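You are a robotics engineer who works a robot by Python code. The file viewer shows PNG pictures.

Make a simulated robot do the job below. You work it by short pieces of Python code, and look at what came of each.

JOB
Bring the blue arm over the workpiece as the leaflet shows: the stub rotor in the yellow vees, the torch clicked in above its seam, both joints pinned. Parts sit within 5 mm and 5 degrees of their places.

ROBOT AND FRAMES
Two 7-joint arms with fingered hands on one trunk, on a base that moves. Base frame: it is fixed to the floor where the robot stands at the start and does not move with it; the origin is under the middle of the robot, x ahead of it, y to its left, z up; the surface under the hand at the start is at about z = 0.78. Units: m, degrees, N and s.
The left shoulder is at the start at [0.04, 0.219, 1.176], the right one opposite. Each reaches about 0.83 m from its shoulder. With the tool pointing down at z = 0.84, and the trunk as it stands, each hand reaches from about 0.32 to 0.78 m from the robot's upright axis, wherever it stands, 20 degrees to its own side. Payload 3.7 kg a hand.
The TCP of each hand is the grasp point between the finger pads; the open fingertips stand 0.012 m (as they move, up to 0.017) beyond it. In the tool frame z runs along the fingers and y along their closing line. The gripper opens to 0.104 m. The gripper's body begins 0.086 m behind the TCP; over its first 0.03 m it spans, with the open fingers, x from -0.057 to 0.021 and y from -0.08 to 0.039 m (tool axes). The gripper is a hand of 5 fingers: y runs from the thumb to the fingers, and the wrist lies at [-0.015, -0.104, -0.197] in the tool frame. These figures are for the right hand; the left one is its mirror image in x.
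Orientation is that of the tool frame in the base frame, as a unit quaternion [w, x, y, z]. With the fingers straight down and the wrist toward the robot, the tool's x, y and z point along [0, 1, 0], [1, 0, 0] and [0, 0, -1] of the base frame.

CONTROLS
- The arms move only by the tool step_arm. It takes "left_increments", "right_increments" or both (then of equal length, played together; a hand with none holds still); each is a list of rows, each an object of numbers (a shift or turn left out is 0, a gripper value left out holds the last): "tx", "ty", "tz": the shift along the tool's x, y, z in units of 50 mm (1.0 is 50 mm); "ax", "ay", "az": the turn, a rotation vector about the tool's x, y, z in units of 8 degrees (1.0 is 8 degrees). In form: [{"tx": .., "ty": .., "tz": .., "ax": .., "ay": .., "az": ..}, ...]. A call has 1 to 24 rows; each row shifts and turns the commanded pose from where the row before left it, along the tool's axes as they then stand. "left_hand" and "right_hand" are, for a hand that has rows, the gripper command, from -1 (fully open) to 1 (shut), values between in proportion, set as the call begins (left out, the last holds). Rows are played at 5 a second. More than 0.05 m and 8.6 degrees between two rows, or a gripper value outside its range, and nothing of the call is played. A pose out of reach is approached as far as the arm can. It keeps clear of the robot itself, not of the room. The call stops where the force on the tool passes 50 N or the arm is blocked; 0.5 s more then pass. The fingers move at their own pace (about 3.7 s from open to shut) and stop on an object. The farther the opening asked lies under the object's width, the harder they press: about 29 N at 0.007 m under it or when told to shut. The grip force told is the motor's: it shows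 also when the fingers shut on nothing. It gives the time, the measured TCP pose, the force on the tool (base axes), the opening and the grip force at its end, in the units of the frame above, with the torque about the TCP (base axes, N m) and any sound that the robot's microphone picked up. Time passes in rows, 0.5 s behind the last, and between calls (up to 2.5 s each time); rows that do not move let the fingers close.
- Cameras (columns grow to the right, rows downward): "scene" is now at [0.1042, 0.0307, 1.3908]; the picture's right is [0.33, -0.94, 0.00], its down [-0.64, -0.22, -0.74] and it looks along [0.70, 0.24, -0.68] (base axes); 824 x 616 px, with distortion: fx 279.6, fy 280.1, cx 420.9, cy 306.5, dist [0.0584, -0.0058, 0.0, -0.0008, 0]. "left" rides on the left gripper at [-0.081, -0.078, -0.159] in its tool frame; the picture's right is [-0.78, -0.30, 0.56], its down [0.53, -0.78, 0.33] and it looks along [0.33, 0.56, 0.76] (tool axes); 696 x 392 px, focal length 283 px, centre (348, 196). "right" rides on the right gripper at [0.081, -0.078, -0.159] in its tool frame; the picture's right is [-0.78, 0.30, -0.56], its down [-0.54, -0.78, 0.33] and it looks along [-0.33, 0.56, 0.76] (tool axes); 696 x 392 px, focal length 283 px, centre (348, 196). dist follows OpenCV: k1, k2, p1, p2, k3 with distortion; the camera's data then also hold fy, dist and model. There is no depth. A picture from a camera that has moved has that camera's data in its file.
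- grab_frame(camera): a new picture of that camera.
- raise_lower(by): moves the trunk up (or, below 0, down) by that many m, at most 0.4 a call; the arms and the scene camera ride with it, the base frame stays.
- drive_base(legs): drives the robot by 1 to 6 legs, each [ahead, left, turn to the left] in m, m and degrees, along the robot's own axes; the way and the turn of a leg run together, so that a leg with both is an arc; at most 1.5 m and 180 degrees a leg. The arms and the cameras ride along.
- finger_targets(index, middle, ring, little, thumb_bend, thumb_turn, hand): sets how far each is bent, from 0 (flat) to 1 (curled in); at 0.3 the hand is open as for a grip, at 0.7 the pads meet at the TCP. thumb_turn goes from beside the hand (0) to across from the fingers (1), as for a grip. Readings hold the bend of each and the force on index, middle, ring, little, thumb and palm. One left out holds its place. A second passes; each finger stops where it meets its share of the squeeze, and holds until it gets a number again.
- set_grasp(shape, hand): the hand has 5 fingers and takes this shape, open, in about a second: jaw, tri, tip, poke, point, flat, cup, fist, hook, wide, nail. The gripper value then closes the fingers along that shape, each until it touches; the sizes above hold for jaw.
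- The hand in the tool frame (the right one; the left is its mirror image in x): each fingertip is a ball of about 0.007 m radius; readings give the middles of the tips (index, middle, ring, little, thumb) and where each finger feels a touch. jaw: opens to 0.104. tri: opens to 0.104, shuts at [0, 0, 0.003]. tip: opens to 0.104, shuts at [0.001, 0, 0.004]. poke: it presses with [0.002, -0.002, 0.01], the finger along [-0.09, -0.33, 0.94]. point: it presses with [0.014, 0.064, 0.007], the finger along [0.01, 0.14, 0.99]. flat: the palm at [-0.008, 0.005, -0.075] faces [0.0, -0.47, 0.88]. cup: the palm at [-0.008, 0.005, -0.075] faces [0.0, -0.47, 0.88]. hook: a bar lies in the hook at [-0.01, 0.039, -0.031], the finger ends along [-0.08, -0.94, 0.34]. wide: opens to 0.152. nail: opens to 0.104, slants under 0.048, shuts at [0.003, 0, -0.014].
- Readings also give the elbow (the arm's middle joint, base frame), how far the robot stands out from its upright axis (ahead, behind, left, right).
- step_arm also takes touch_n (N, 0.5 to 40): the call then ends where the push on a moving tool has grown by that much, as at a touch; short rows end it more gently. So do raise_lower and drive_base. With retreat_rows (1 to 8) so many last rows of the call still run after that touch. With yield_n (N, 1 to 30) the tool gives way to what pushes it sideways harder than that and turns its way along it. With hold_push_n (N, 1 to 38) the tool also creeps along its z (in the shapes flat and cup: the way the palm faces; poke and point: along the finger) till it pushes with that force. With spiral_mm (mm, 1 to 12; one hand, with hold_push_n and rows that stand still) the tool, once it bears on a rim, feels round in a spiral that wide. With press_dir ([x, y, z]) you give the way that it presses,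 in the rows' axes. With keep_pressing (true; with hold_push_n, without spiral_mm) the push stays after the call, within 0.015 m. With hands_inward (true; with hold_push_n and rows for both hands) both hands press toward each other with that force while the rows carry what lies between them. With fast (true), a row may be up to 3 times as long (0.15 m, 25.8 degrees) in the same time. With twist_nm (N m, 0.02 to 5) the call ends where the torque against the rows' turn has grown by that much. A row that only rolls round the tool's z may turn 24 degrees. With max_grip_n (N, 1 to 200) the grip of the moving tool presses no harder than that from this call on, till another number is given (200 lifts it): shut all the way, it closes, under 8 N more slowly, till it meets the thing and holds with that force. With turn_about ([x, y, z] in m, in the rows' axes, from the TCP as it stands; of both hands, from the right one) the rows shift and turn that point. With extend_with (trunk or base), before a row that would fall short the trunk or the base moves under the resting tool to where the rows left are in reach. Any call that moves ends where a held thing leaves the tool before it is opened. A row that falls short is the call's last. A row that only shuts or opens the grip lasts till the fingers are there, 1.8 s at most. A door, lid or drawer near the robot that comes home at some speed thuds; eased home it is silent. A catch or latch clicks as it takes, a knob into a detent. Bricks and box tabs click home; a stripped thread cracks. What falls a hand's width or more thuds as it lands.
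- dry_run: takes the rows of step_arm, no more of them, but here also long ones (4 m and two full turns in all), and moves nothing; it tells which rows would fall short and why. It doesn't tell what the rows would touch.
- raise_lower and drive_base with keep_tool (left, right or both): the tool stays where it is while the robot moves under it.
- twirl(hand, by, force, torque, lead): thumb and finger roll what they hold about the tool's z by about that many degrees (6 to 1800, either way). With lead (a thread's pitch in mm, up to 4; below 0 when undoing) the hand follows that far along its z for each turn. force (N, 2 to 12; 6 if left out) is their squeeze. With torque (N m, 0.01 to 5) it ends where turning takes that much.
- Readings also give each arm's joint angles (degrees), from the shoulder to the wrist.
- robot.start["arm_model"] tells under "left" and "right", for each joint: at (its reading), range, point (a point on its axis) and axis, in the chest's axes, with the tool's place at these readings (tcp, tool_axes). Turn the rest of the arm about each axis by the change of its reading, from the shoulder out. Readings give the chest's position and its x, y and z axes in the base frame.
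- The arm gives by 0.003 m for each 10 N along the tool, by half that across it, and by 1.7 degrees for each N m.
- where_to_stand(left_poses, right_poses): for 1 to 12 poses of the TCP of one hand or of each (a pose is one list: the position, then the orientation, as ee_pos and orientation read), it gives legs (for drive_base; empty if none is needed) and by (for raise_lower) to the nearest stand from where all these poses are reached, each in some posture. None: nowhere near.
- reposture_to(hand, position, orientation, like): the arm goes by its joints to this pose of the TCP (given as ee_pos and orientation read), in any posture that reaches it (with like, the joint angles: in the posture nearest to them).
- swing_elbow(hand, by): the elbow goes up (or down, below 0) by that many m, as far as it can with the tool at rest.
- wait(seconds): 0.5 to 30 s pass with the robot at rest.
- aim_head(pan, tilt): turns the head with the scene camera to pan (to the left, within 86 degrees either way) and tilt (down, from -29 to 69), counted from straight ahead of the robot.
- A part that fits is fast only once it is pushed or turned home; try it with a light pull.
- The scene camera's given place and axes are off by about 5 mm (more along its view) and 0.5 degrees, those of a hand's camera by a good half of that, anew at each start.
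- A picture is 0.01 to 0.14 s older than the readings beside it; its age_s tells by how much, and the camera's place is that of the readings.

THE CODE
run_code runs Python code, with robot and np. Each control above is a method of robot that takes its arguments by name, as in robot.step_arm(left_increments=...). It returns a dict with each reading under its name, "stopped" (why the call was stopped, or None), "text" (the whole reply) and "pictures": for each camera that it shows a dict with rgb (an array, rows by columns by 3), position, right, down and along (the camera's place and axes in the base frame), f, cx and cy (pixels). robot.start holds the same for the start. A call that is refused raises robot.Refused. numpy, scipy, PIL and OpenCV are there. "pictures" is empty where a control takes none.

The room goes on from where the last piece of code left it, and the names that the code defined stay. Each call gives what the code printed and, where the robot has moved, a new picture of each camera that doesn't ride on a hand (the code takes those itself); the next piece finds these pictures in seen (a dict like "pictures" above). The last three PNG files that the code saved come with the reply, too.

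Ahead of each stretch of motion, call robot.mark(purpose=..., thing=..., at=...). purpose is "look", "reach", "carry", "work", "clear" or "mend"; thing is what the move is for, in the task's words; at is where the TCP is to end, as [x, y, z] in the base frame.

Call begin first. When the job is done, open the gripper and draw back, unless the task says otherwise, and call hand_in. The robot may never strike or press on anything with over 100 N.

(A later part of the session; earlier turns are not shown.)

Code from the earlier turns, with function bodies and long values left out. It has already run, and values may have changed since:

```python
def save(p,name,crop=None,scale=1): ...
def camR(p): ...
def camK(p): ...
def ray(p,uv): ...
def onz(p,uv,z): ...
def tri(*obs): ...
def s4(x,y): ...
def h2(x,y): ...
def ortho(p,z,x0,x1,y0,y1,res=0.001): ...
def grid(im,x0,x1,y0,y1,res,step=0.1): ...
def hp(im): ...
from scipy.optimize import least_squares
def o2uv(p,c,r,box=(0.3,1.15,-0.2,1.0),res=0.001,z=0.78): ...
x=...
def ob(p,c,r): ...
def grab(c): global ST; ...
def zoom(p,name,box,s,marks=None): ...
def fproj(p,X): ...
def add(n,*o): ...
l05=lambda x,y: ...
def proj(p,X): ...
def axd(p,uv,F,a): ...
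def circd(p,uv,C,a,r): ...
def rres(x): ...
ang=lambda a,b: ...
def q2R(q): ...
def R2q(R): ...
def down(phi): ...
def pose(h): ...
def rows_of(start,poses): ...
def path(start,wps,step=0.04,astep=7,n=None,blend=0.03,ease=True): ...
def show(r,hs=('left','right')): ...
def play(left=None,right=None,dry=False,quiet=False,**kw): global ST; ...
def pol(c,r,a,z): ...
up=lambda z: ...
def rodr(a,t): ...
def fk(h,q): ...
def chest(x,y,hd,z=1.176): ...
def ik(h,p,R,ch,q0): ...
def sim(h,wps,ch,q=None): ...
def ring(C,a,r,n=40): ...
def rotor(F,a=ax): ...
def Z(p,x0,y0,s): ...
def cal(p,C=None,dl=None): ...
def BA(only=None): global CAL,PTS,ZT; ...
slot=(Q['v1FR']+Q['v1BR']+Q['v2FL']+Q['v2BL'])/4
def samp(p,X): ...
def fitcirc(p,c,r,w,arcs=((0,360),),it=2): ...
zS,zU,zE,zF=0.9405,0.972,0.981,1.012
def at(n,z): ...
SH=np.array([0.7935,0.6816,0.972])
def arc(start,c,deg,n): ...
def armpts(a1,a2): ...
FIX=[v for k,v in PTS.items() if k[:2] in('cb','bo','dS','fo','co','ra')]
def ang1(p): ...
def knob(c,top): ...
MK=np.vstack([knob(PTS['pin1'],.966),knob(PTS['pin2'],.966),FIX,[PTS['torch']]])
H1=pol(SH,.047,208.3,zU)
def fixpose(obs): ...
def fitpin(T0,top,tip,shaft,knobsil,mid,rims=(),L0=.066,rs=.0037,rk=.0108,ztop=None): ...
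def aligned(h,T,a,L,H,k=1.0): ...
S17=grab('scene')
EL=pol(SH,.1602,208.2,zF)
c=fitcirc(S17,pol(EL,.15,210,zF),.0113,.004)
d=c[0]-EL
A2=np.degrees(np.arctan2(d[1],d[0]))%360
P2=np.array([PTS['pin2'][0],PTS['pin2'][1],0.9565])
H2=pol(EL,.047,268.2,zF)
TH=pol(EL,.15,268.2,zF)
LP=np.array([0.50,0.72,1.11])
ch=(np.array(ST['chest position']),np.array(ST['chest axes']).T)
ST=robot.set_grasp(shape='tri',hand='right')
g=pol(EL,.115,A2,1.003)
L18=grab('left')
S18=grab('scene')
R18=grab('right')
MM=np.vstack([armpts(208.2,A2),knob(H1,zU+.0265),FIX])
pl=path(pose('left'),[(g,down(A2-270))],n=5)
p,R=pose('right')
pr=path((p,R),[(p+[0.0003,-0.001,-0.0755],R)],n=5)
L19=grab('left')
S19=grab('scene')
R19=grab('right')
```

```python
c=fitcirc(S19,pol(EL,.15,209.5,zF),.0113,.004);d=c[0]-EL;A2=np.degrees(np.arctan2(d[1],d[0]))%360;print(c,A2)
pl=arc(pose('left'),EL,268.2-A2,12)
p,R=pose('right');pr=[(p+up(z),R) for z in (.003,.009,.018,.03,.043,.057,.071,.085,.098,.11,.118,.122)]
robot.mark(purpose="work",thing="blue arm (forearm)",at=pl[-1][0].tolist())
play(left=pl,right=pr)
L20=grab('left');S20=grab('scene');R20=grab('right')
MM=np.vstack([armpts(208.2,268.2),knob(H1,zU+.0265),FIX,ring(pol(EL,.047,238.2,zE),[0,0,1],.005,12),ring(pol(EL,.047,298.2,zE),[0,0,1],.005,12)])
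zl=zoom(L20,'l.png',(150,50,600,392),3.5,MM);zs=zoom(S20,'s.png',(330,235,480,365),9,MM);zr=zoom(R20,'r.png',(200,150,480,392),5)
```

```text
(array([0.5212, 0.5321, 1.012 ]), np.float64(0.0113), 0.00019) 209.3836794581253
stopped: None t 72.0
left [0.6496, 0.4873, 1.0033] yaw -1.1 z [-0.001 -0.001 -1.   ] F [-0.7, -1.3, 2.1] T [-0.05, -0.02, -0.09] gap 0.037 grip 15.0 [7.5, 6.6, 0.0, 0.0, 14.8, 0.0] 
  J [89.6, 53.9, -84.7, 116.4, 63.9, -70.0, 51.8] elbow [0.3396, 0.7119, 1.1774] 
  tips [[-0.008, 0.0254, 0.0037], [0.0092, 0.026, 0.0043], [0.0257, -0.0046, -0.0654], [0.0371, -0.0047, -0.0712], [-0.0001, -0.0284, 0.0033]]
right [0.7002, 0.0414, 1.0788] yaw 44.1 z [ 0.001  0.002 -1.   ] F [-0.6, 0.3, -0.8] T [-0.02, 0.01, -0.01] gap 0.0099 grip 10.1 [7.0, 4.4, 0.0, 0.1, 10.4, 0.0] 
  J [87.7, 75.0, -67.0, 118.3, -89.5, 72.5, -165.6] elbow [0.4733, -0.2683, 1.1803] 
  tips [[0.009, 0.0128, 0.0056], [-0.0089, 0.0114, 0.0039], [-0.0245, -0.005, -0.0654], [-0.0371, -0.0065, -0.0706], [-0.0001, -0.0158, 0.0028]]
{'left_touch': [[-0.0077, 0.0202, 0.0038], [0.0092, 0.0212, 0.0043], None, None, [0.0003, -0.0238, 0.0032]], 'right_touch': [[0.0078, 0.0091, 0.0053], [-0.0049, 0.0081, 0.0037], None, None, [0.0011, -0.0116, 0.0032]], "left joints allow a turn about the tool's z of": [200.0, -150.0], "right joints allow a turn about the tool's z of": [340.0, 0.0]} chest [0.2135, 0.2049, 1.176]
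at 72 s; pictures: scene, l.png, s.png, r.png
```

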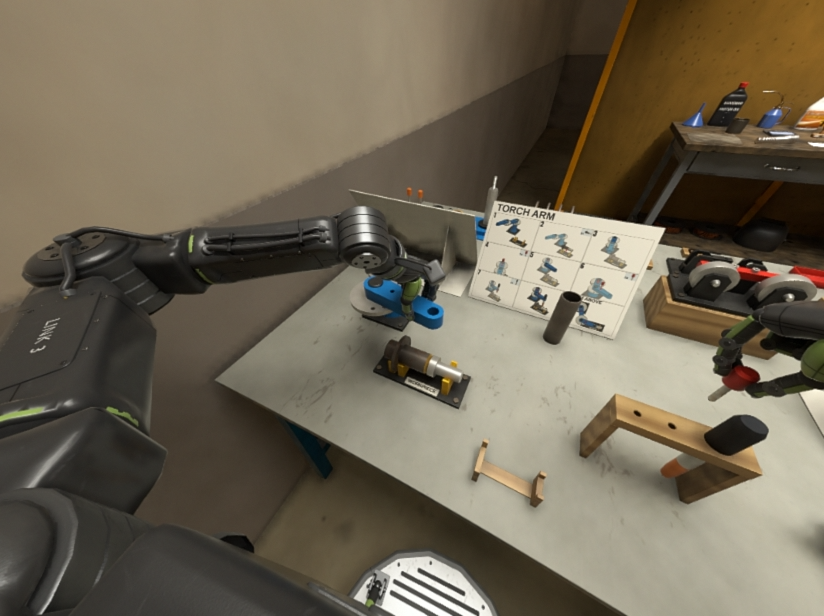

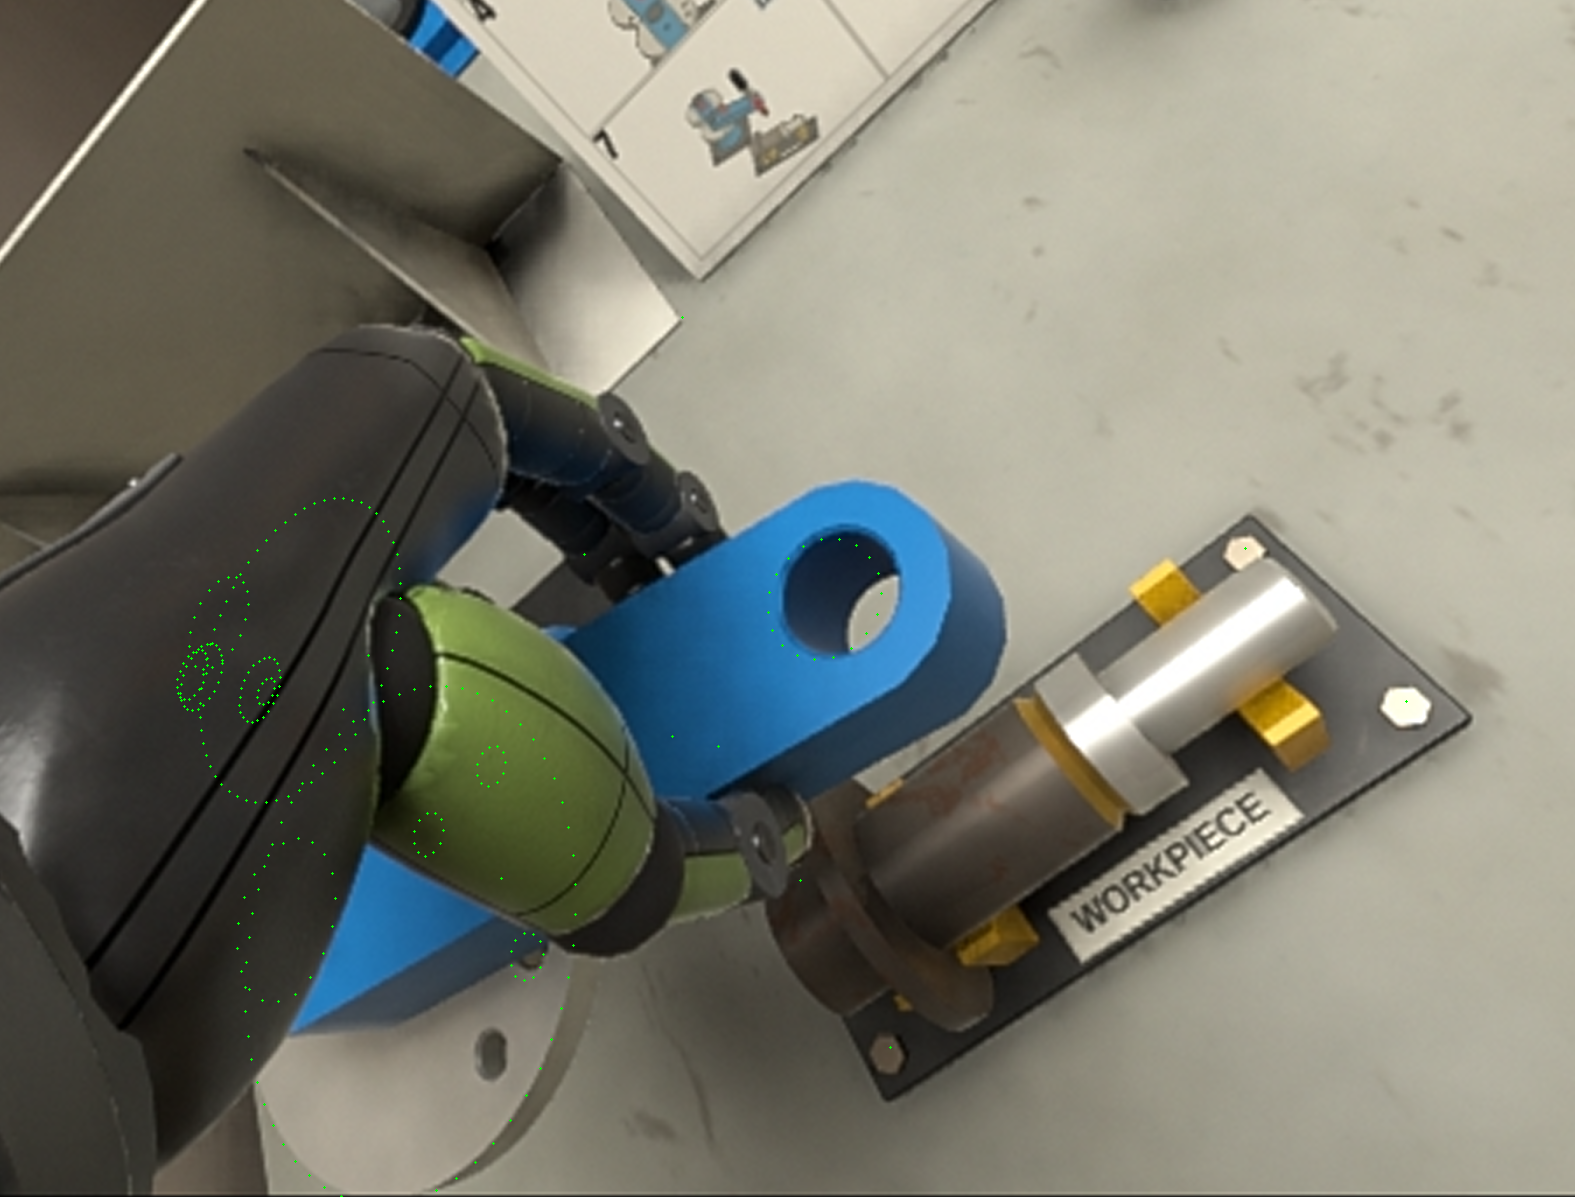

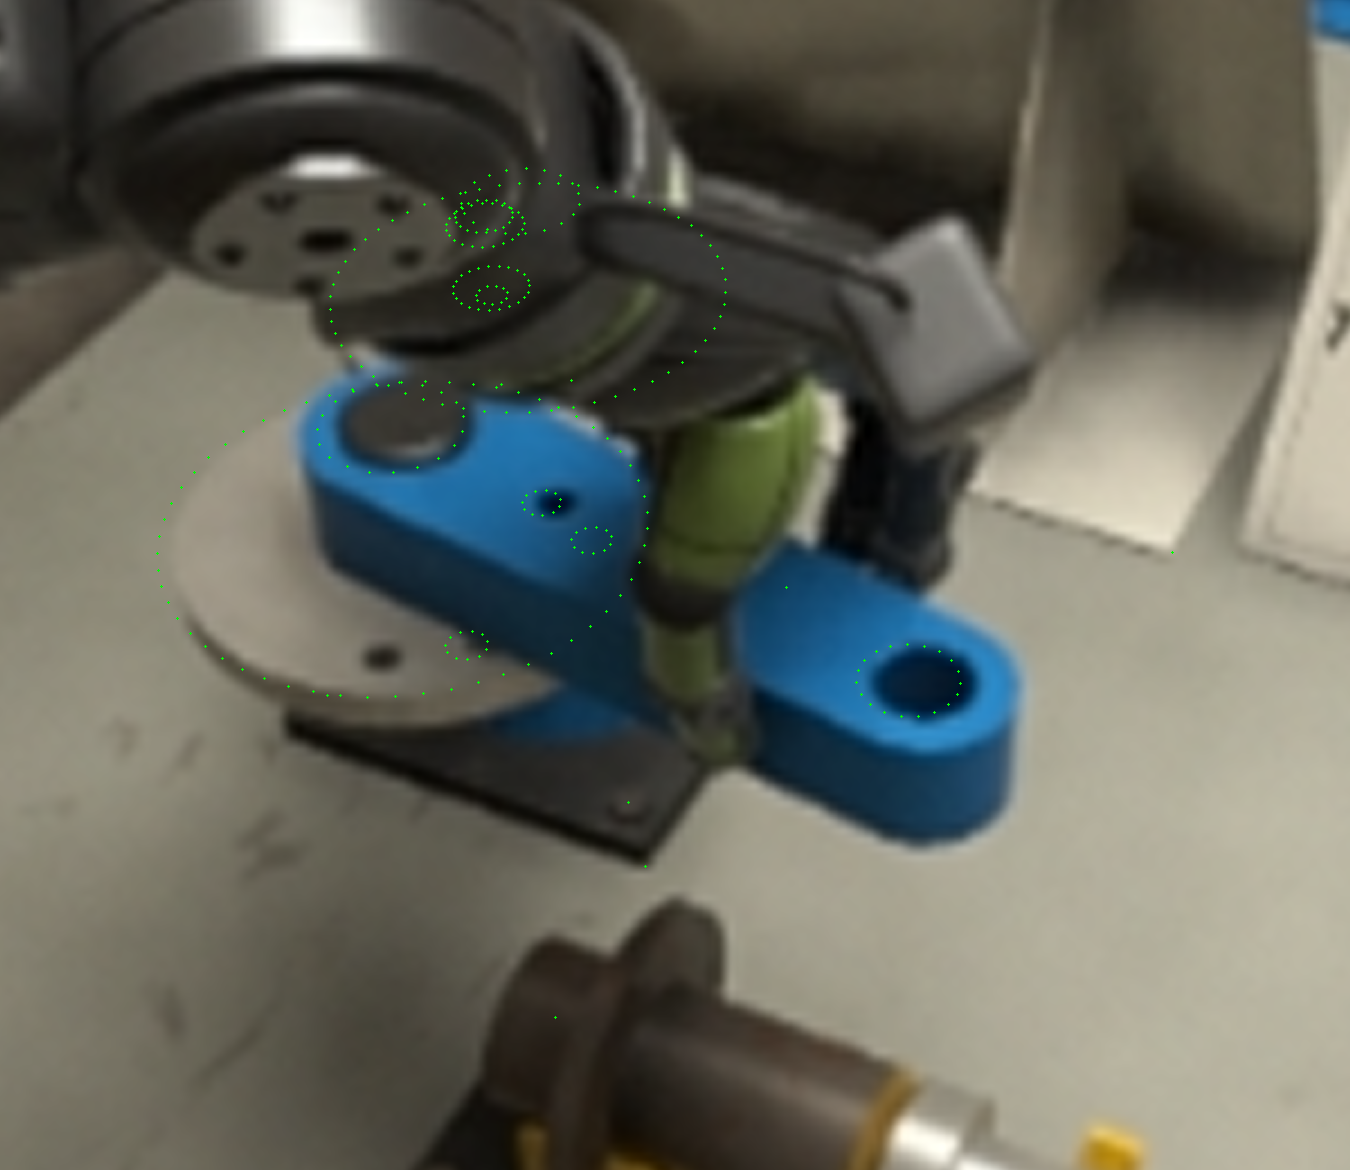

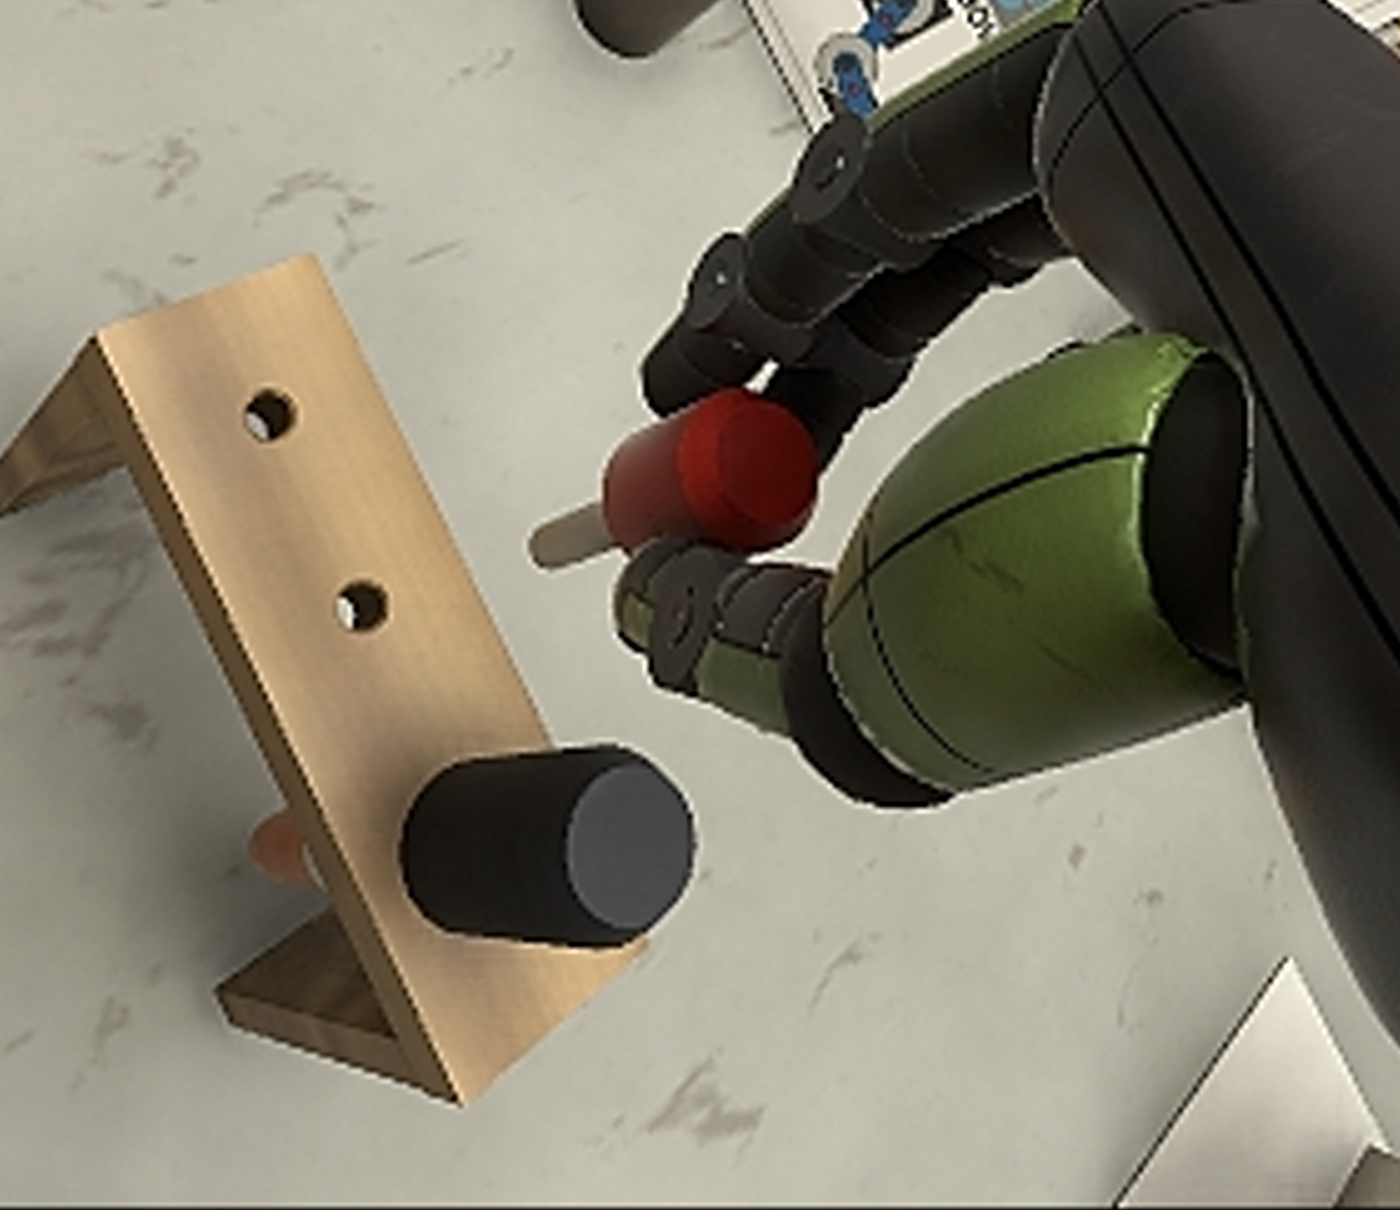

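```python
fixpose([(PTS['bolt_FR'],zl(1406,706)),(PTS['bolt_FL'],zl(887,1053)),(PTS['foot'],zl(683,322)),(PTS['m1'],zl(1039,250))])
def fitarm(obs,x0=(209,268.5)):
    def pts(x):
        E=pol(SH,.1602,x[0],zF)
        return dict(cap=pol(E,0,0,1.0155),h2=pol(E,.047,x[1],zF),tip=pol(E,.1502,x[1],zF),d0=pol(E,.047,x[0],zE))
    def f(x):
        P_=pts(x);return np.concatenate([fproj(cal(p),P_[n])[0]-uv for n,(p,uv) in obs])
    s=least_squares(f,x0);print(s.x,'rel',s.x[1]-s.x[0],s.fun.round(1),pts(s.x));return s.x
oS=[('cap',zs(403,421)),('h2',zs(553,502)),('tip',zs(924,682)),('d0',zs(381,657))];oL=[('tip',zl(841,591)),('d0',zl(490,1054))]
fitarm(oS);fitarm(oL);AA=fitarm(oS+oL)
E=pol(SH,.1602,AA[0],zE)
for p in (L20,S20):
    ce=fitcirc(p,E,.0603,.003,((120,240),));d0=fitcirc(p,pol(E,.047,AA[0],zE),.005,.002);t=fitcirc(p,pol(E,.15,AA[1],zF),.0115,.003)
    print(ce,d0,t);d=t[0]-ce[0];e=d0[0]-ce[0];f_=ce[0]-SH;print([np.degrees(np.arctan2(v[1],v[0]))%360 for v in(d,e,f_)])
zoom(L20,'l.png',(340,160,590,380),6,rotor(np.array([slot[0],slot[1],.839])))
```

```text
left [-1.1  -0.97 -0.13] [-4.7  4.1  8. ] [-1.9  3.   1.1  0.7  1.7  3.5 -0.9 -7.9]
[209.3649 268.0864] rel 58.72153703776985 [-0.1 -0.2  0.2  0.1 -0.1 -0.1 -0.1  0.1] {'cap': array([0.6539, 0.603 , 1.0155]), 'h2': array([0.6523, 0.5561, 1.012 ]), 'tip': array([0.6489, 0.4529, 1.012 ]), 'd0': array([0.6129, 0.58  , 0.981 ])}
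[208.0296 268.9847] rel 60.95508098498476 [-0.9  0.4  3.1  1.2] {'cap': array([0.6521, 0.6063, 1.0155]), 'h2': array([0.6513, 0.5593, 1.012 ]), 'tip': array([0.6494, 0.4561, 1.012 ]), 'd0': array([0.6106, 0.5842, 0.981 ])}
[208.2667 268.87  ] rel 60.60329978298887 [-1.5 -0.3 -1.  -0.1 -1.1 -0.7 -1.9 -0.  -0.1 -0.1  3.7  0.3] {'cap': array([0.6524, 0.6057, 1.0155]), 'h2': array([0.6515, 0.5587, 1.012 ]), 'tip': array([0.6494, 0.4556, 1.012 ]), 'd0': array([0.611 , 0.5835, 0.981 ])}
(array([0.6535, 0.6105, 0.981 ]), np.float64(0.0608), 0.00015) (array([0.6123, 0.5869, 0.981 ]), np.float64(0.0052), 7e-05) (array([0.6496, 0.4559, 1.012 ]), np.float64(0.0121), 0.00015)
[np.float64(268.5522899038481), np.float64(209.81809444752514), np.float64(206.91238641521923)]
(array([0.6554, 0.6026, 0.981 ]), np.float64(0.061), 0.00033) (array([0.6128, 0.5804, 0.981 ]), np.float64(0.0046), 0.00023) (array([0.6488, 0.4527, 1.012 ]), np.float64(0.0114), 0.00017)
[np.float64(267.5044484582788), np.float64(207.61466550657124), np.float64(209.75755339476325)]
at 72 s; pictures: l.png
```

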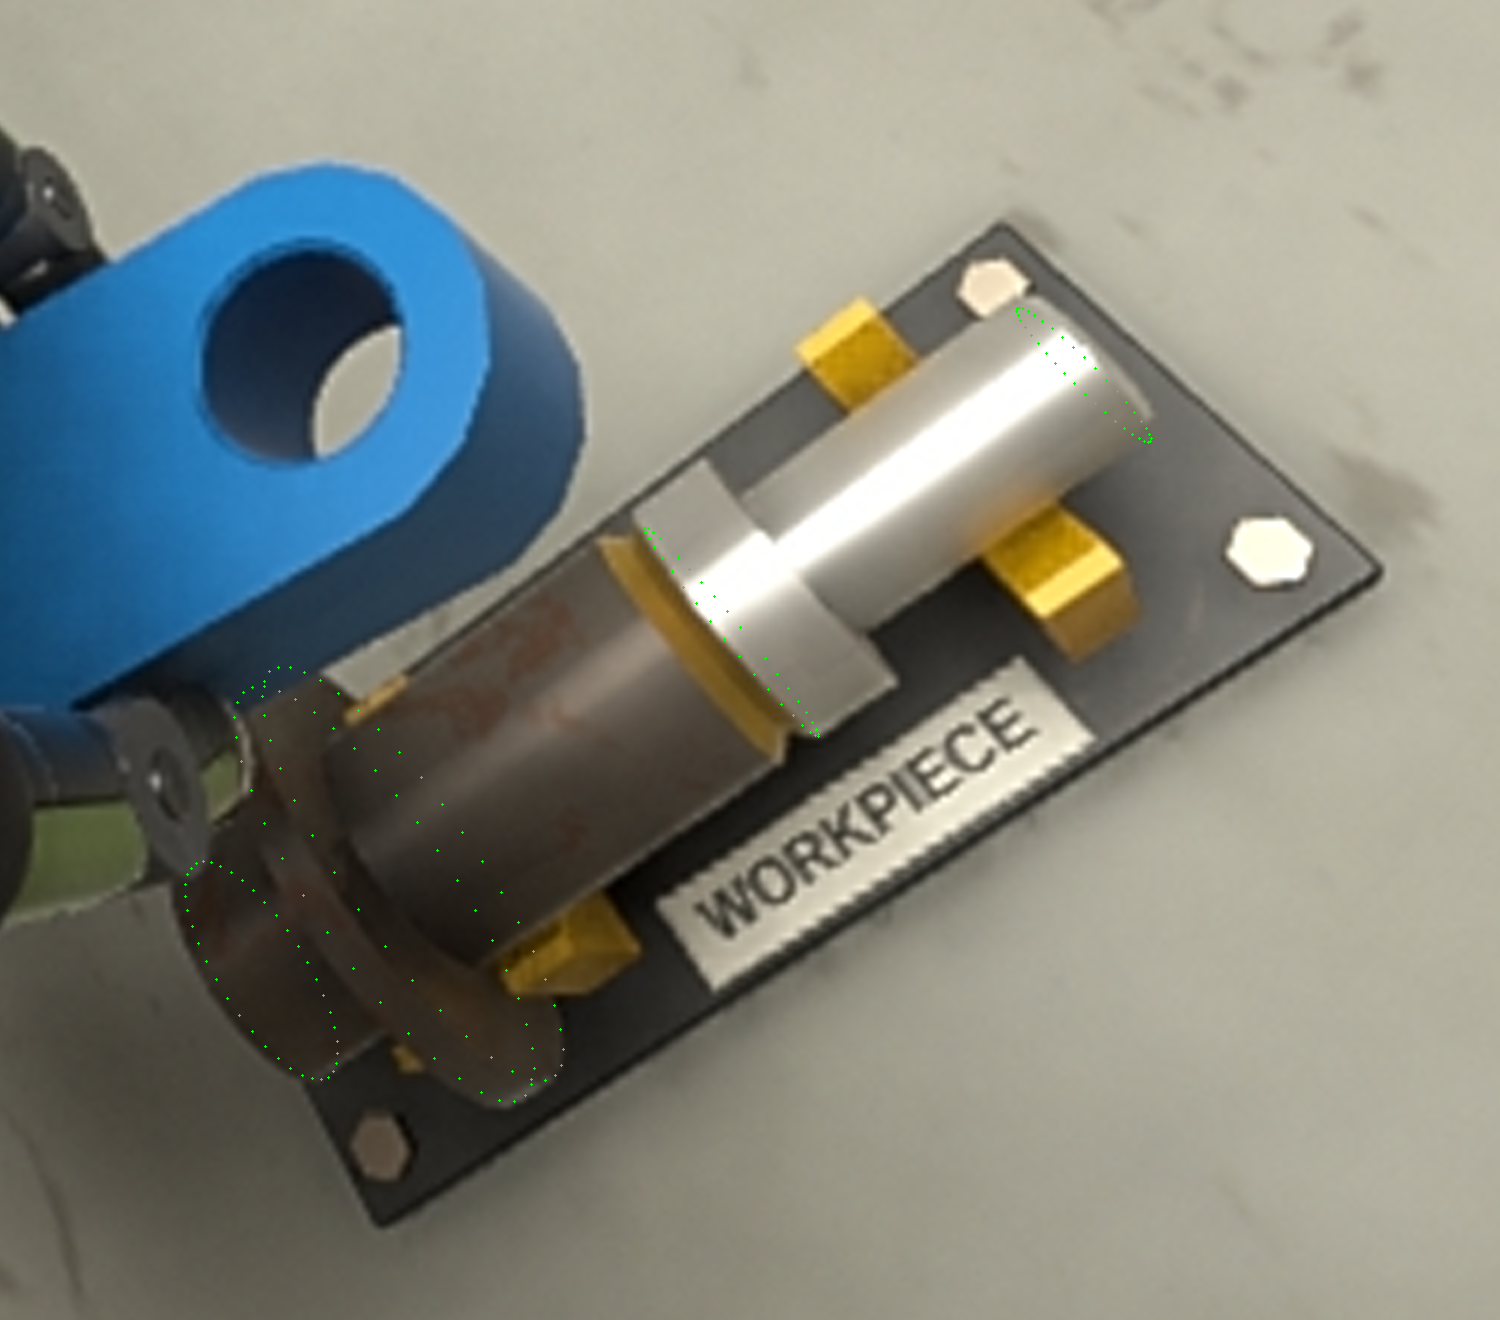

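```python
fixpose([(PTS['bolt_FR'],zl(1406,706)),(PTS['bolt_FL'],zl(887,1053)),(PTS['foot'],zl(683,322)),(PTS['leafBL'],zl(702,279))])
AL=fitarm(oL);AA=fitarm(oS+oL)
dd=60-(AA[1]-AA[0]);assert 0.3<dd<2
play(left=arc(pose('left'),pol(SH,.1602,AA[0],0),dd,2))
L21=grab('left');S21=grab('scene')
def autoobs(p,x,names):
    E=pol(SH,.1602,x[0],zF);D=dict(h2=(pol(E,.047,x[1],zF),.0043,.002),tip=(pol(E,.1502,x[1],zF),.0113,.003),d0=(pol(E,.047,x[0],zE),.0048,.002))
    return [(n,(p,fproj(cal(p),fitcirc(p,*D[n])[0])[0])) for n in names]
x=(AA[0],AA[1]+dd)
fitarm(autoobs(S21,x,['h2','tip','d0']));fitarm(autoobs(L21,x,['tip','d0']))
zl=zoom(L21,'l.png',(150,50,600,392),3.5,np.vstack([armpts(*x),FIX]))
```

```text
left [-0.1  -0.24  0.03] [-0.1 -0.6 -0.4] [-0.1  0.2  0.4 -0.2 -0.3 -0.5 -0.1  0.2]
[209.5255 267.4496] rel 57.92413234119343 [-1.7  0.7  0.8 -1.2] {'cap': array([0.6541, 0.6027, 1.0155]), 'h2': array([0.652 , 0.5557, 1.012 ]), 'tip': array([0.6474, 0.4526, 1.012 ]), 'd0': array([0.6132, 0.5795, 0.981 ])}
[209.5038 267.5019] rel 57.99812029844074 [ 0.1 -0.2  0.3  0.3 -0.3  0.4  0.2  0.1 -1.8  0.6  0.8 -1.1] {'cap': array([0.6541, 0.6027, 1.0155]), 'h2': array([0.652 , 0.5557, 1.012 ]), 'tip': array([0.6475, 0.4526, 1.012 ]), 'd0': array([0.6132, 0.5796, 0.981 ])}
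Traceback (most recent call last):
  File "code41", line 4, in <module>
    dd=60-(AA[1]-AA[0]);assert 0.3<dd<2
                               ^^^^^^^^
AssertionError
at 72 s; pictures: none, as the robot has not moved
```

```python
play(left=arc(pose('left'),pol(SH,.1602,209.4,0),1.4,2))
L21=grab('left');S21=grab('scene')
def autoobs(p,x,names):
    E=pol(SH,.1602,x[0],zF);D=dict(h2=(pol(E,.047,x[1],zF),.0043,.002),tip=(pol(E,.1502,x[1],zF),.0113,.003),d0=(pol(E,.047,x[0],zE),.0048,.002))
    return [(n,(p,fproj(cal(p),fitcirc(p,*D[n])[0])[0])) for n in names]
x=(209.4,269.4)
fitarm(autoobs(S20,(209.4,268),['h2','tip','d0']));AA=fitarm(autoobs(S21,x,['h2','tip','d0']))
E=pol(SH,.1602,x[0],zE)
for p in (L20,L21):
    ce=fitcirc(p,E+[0,.002,0],.061,.004,((120,240),),it=3);d0=fitcirc(p,pol(E,.047,x[0],zE)+[0,.002,0],.005,.002,it=3);t=fitcirc(p,pol(E,.15,x[1]-.7,zF),.012,.003,it=3)
    print(ce,d0,t);d=t[0]-ce[0];e=d0[0]-ce[0];print([np.degrees(np.arctan2(v[1],v[0]))%360 for v in(d,e)])
zl=zoom(L21,'l.png',(150,50,600,392),3.5,np.vstack([armpts(*x),FIX]))
```

```text
stopped: None t 72.5
left [0.6522, 0.4879, 1.0026] yaw 0.1 z [-0.001 -0.004 -1.   ] F [-1.3, -0.6, 2.8] T [-0.02, -0.02, -0.1] gap 0.037 grip 15.1 [7.3, 6.5, 0.0, 0.1, 14.8, 0.0] 
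  J [89.6, 53.4, -84.8, 116.1, 63.2, -70.5, 53.1] elbow [0.3399, 0.7096, 1.1754] 
  tips [[-0.008, 0.0254, 0.0037], [0.0092, 0.026, 0.0043], [0.0257, -0.0046, -0.0654], [0.0371, -0.0047, -0.0712], [-0.0001, -0.0284, 0.0033]]
{'left_touch': [[-0.008, 0.0205, 0.0031], [0.0091, 0.0206, 0.0039], None, None, [-0.0002, -0.0234, 0.0034]], 'right_touch': [[0.0073, 0.0085, 0.0056], [-0.0046, 0.0081, 0.004], None, None, [0.0014, -0.011, 0.0024]], "left joints allow a turn about the tool's z of": [200.0, -150.0]} chest [0.2135, 0.2047, 1.176]
[209.4269 268.0555] rel 58.628574181085895 [ 0.1  0.1 -0.  -0.  -0.  -0. ] {'cap': array([0.654 , 0.6029, 1.0155]), 'h2': array([0.6524, 0.5559, 1.012 ]), 'tip': array([0.6489, 0.4528, 1.012 ]), 'd0': array([0.613 , 0.5798, 0.981 ])}
[209.4452 269.1625] rel 59.717342481792656 [ 0.1  0.1 -0.  -0.  -0.  -0.1] {'cap': array([0.654 , 0.6028, 1.0155]), 'h2': array([0.6533, 0.5559, 1.012 ]), 'tip': array([0.6518, 0.4527, 1.012 ]), 'd0': array([0.6131, 0.5797, 0.981 ])}
(array([0.6542, 0.6037, 0.981 ]), np.float64(0.0608), 0.0001) (array([0.6127, 0.5805, 0.981 ]), np.float64(0.0052), 0.0001) (array([0.6474, 0.4518, 1.012 ]), np.float64(0.0114), 0.00014)
[np.float64(267.4264297173785), np.float64(209.12882350315363)]
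(array([0.6522, 0.6021, 0.981 ]), np.float64(0.0601), 3e-05) (array([0.6111, 0.5792, 0.981 ]), np.float64(0.0052), 0.00011) (array([0.649 , 0.4515, 1.012 ]), np.float64(0.0113), 0.00013)
[np.float64(268.78609182329905), np.float64(209.16952113642228)]
at 73 s; pictures: scene, l.png
```

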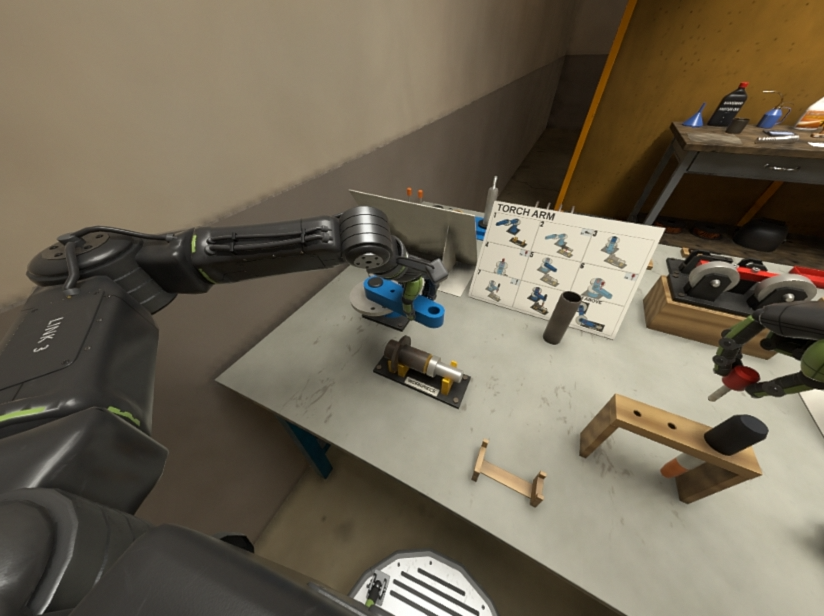

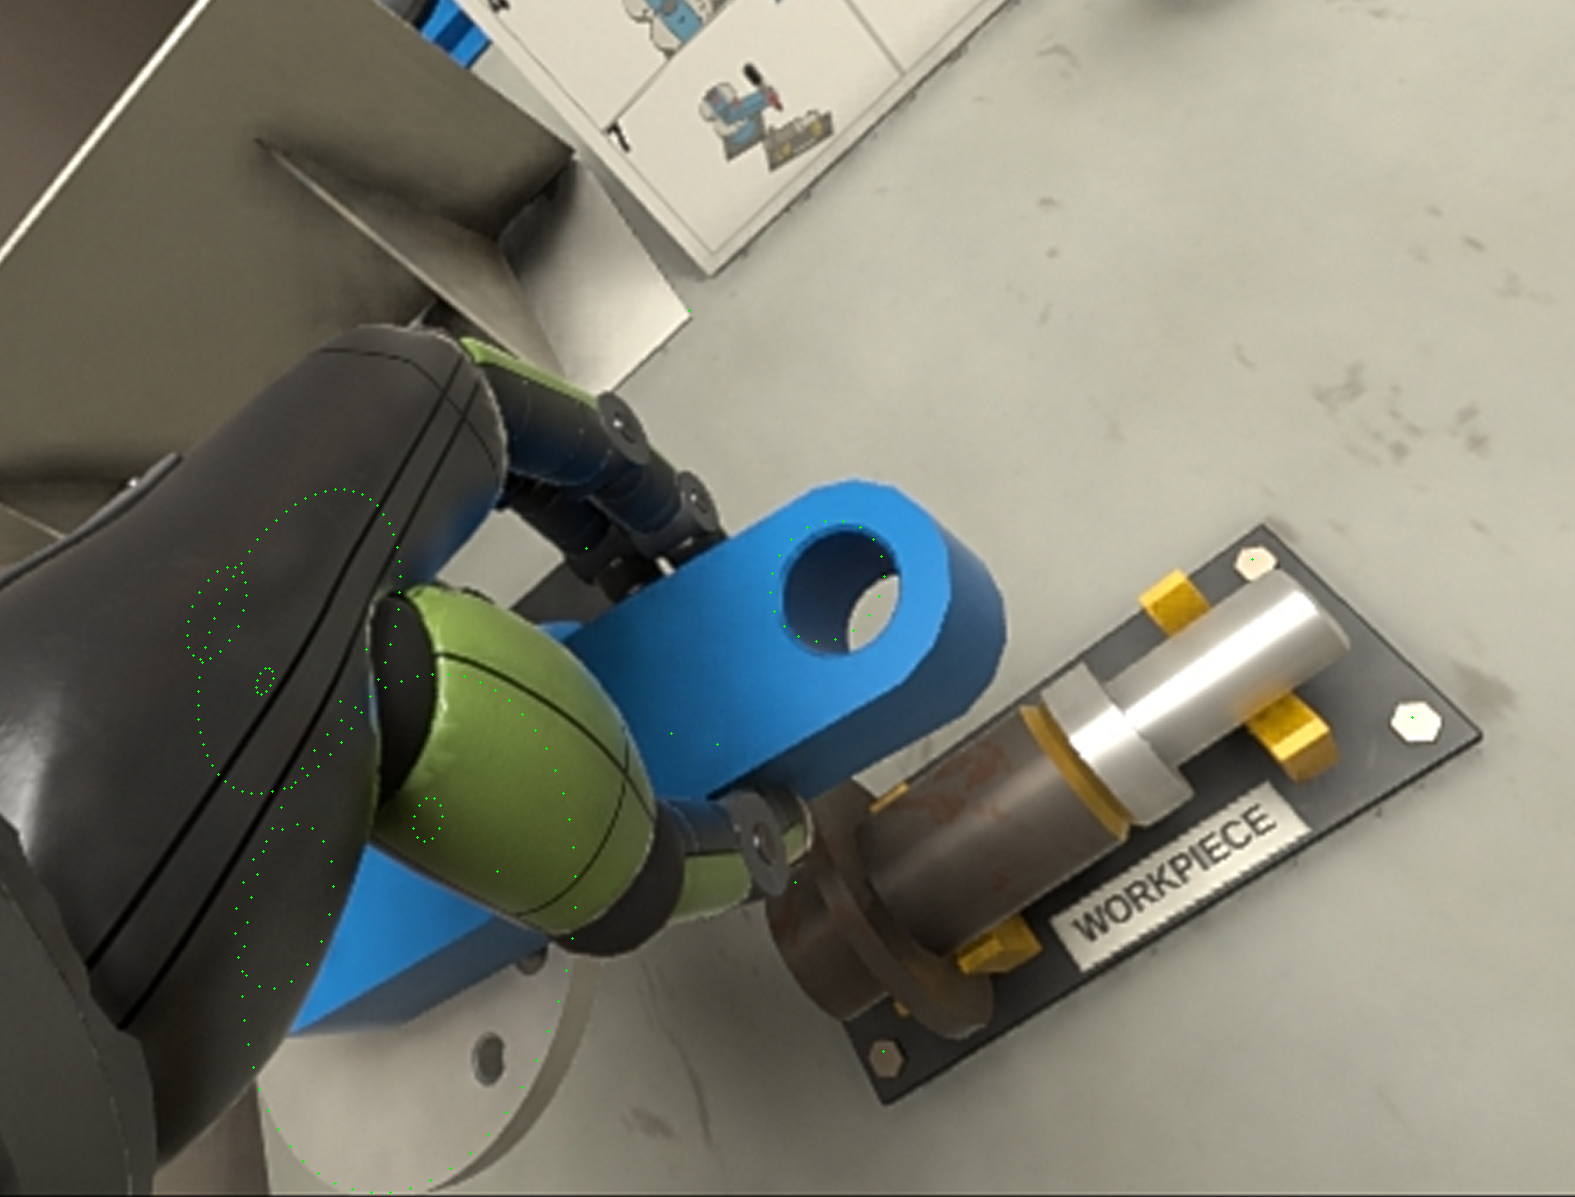

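```python
st=pose('left');e=arc(arc(st,pol(SH,.1602,209.4,0),0.0,1)[0],SH,-1.4,1)[0]
play(left=[((st[0]+e[0])/2,e[1]),e],quiet=True)
S22=grab('scene');AA=fitarm(autoobs(S22,(208.2,268),['h2','tip','d0']));print(ST['left_wrist_force'])
```

```text
[208.0548 267.7652] rel 59.71045272150758 [-0.   0.  -0.1 -0.1  0.1 -0.2] {'cap': array([0.6521, 0.6063, 1.0155]), 'h2': array([0.6503, 0.5593, 1.012 ]), 'tip': array([0.6463, 0.4562, 1.012 ]), 'd0': array([0.6106, 0.5842, 0.981 ])}
[0.5, 0.0, 2.0]
at 73 s; pictures: scene
```

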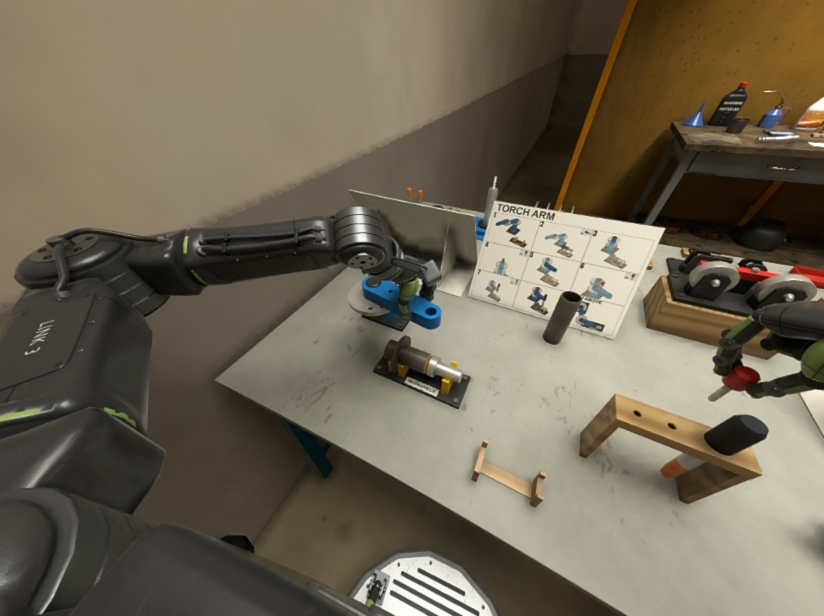

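```python
EL=pol(SH,.1602,208.05,zF);H2=pol(EL,.047,267.8,zF)
p,R=pose('left')
robot.mark(purpose="clear",thing="blue arm (forearm)",at=LP.tolist())
play(left=[(p,R),(p,R),(p+up(.003),R),(p+up(.015),R),(p+up(.04),R)],left_hand=-0.2,quiet=True)
assert ST['stopped'] is None and ST['left_finger_gap']>0.05
robot.mark(purpose="carry",thing="second pin",at=(H2+up(.016)).tolist())
pr=path(pose('right'),[(H2+[0,-.01,.108],down(54)),(H2+up(.077),down(54))],step=.042,blend=.04)
p,R=pose('left');pl=path((p,R),[(p+[-.01,.02,.035],R),(LP,down(-15))],n=len(pr)-4);pl+=[pl[-1]]*4
play(left=pl,right=pr,dry=True)
play(left=pl,right=pr)
L23=grab('left');S23=grab('scene');R23=grab('right')
MM=np.vstack([armpts(208.05,267.8),knob(H1,zU+.0265),FIX])
zl=zoom(L23,'l.png',(300,0,620,280),4.5,MM);zs=zoom(S23,'s.png',(330,215,480,365),8,MM);zr=zoom(R23,'r.png',(100,50,500,392),4,MM)
```

```text
every row is in reach
left fingertips at the last pose, as now bent (base frame): [[0.535, 0.701, 1.107], [0.541, 0.719, 1.107], [0.5, 0.746, 1.167], [0.503, 0.758, 1.173], [0.462, 0.731, 1.108]]
right fingertips at the last pose, as now bent (base frame): [[0.652, 0.575, 1.082], [0.666, 0.564, 1.083], [0.668, 0.541, 1.152], [0.677, 0.533, 1.157], [0.641, 0.547, 1.084]]
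stopped: None t 80.5
left [0.4993, 0.7218, 1.1099] yaw -15.3 z [ 0.  0. -1.] F [0.5, -0.1, 0.4] T [-0.01, -0.01, 0.02] gap 0.0646 grip 0.1 [0.0, 0.0, 0.0, 0.0, 0.0, 0.0] 
  J [96.1, 90.5, -70.5, 102.6, 105.3, -79.1, -14.5] elbow [0.1355, 0.7364, 1.1839] 
  tips [[-0.0087, 0.0384, 0.0032], [0.009, 0.0393, 0.0035], [0.0256, -0.007, -0.0565], [0.037, -0.0083, -0.0625], [-0.0002, -0.0398, 0.0025]]
right [0.6519, 0.5592, 1.0883] yaw 53.6 z [ 0.003  0.001 -1.   ] F [-0.6, 0.2, -0.2] T [-0.01, 0.01, 0.02] gap 0.0103 grip 14.7 [10.7, 6.2, 0.0, 0.1, 14.9, 0.0] 
  J [105.2, -16.0, -89.3, 55.0, -96.9, 64.1, -144.3] elbow [0.5604, 0.1732, 1.2558] 
  tips [[0.009, 0.0128, 0.0056], [-0.0099, 0.0105, 0.004], [-0.0245, -0.005, -0.0654], [-0.0371, -0.0065, -0.0706], [-0.0002, -0.0157, 0.0028]]
{'right_touch': [[0.0084, 0.0092, 0.0039], [-0.006, 0.0074, 0.0038], None, None, [0.0013, -0.0118, 0.0033]], "left joints allow a turn about the tool's z of": [80.0, -90.0], "right joints allow a turn about the tool's z of": [20.0, -10.0]} chest [0.2127, 0.2068, 1.1756]
at 81 s; pictures: scene, l.png, s.png, r.png
```

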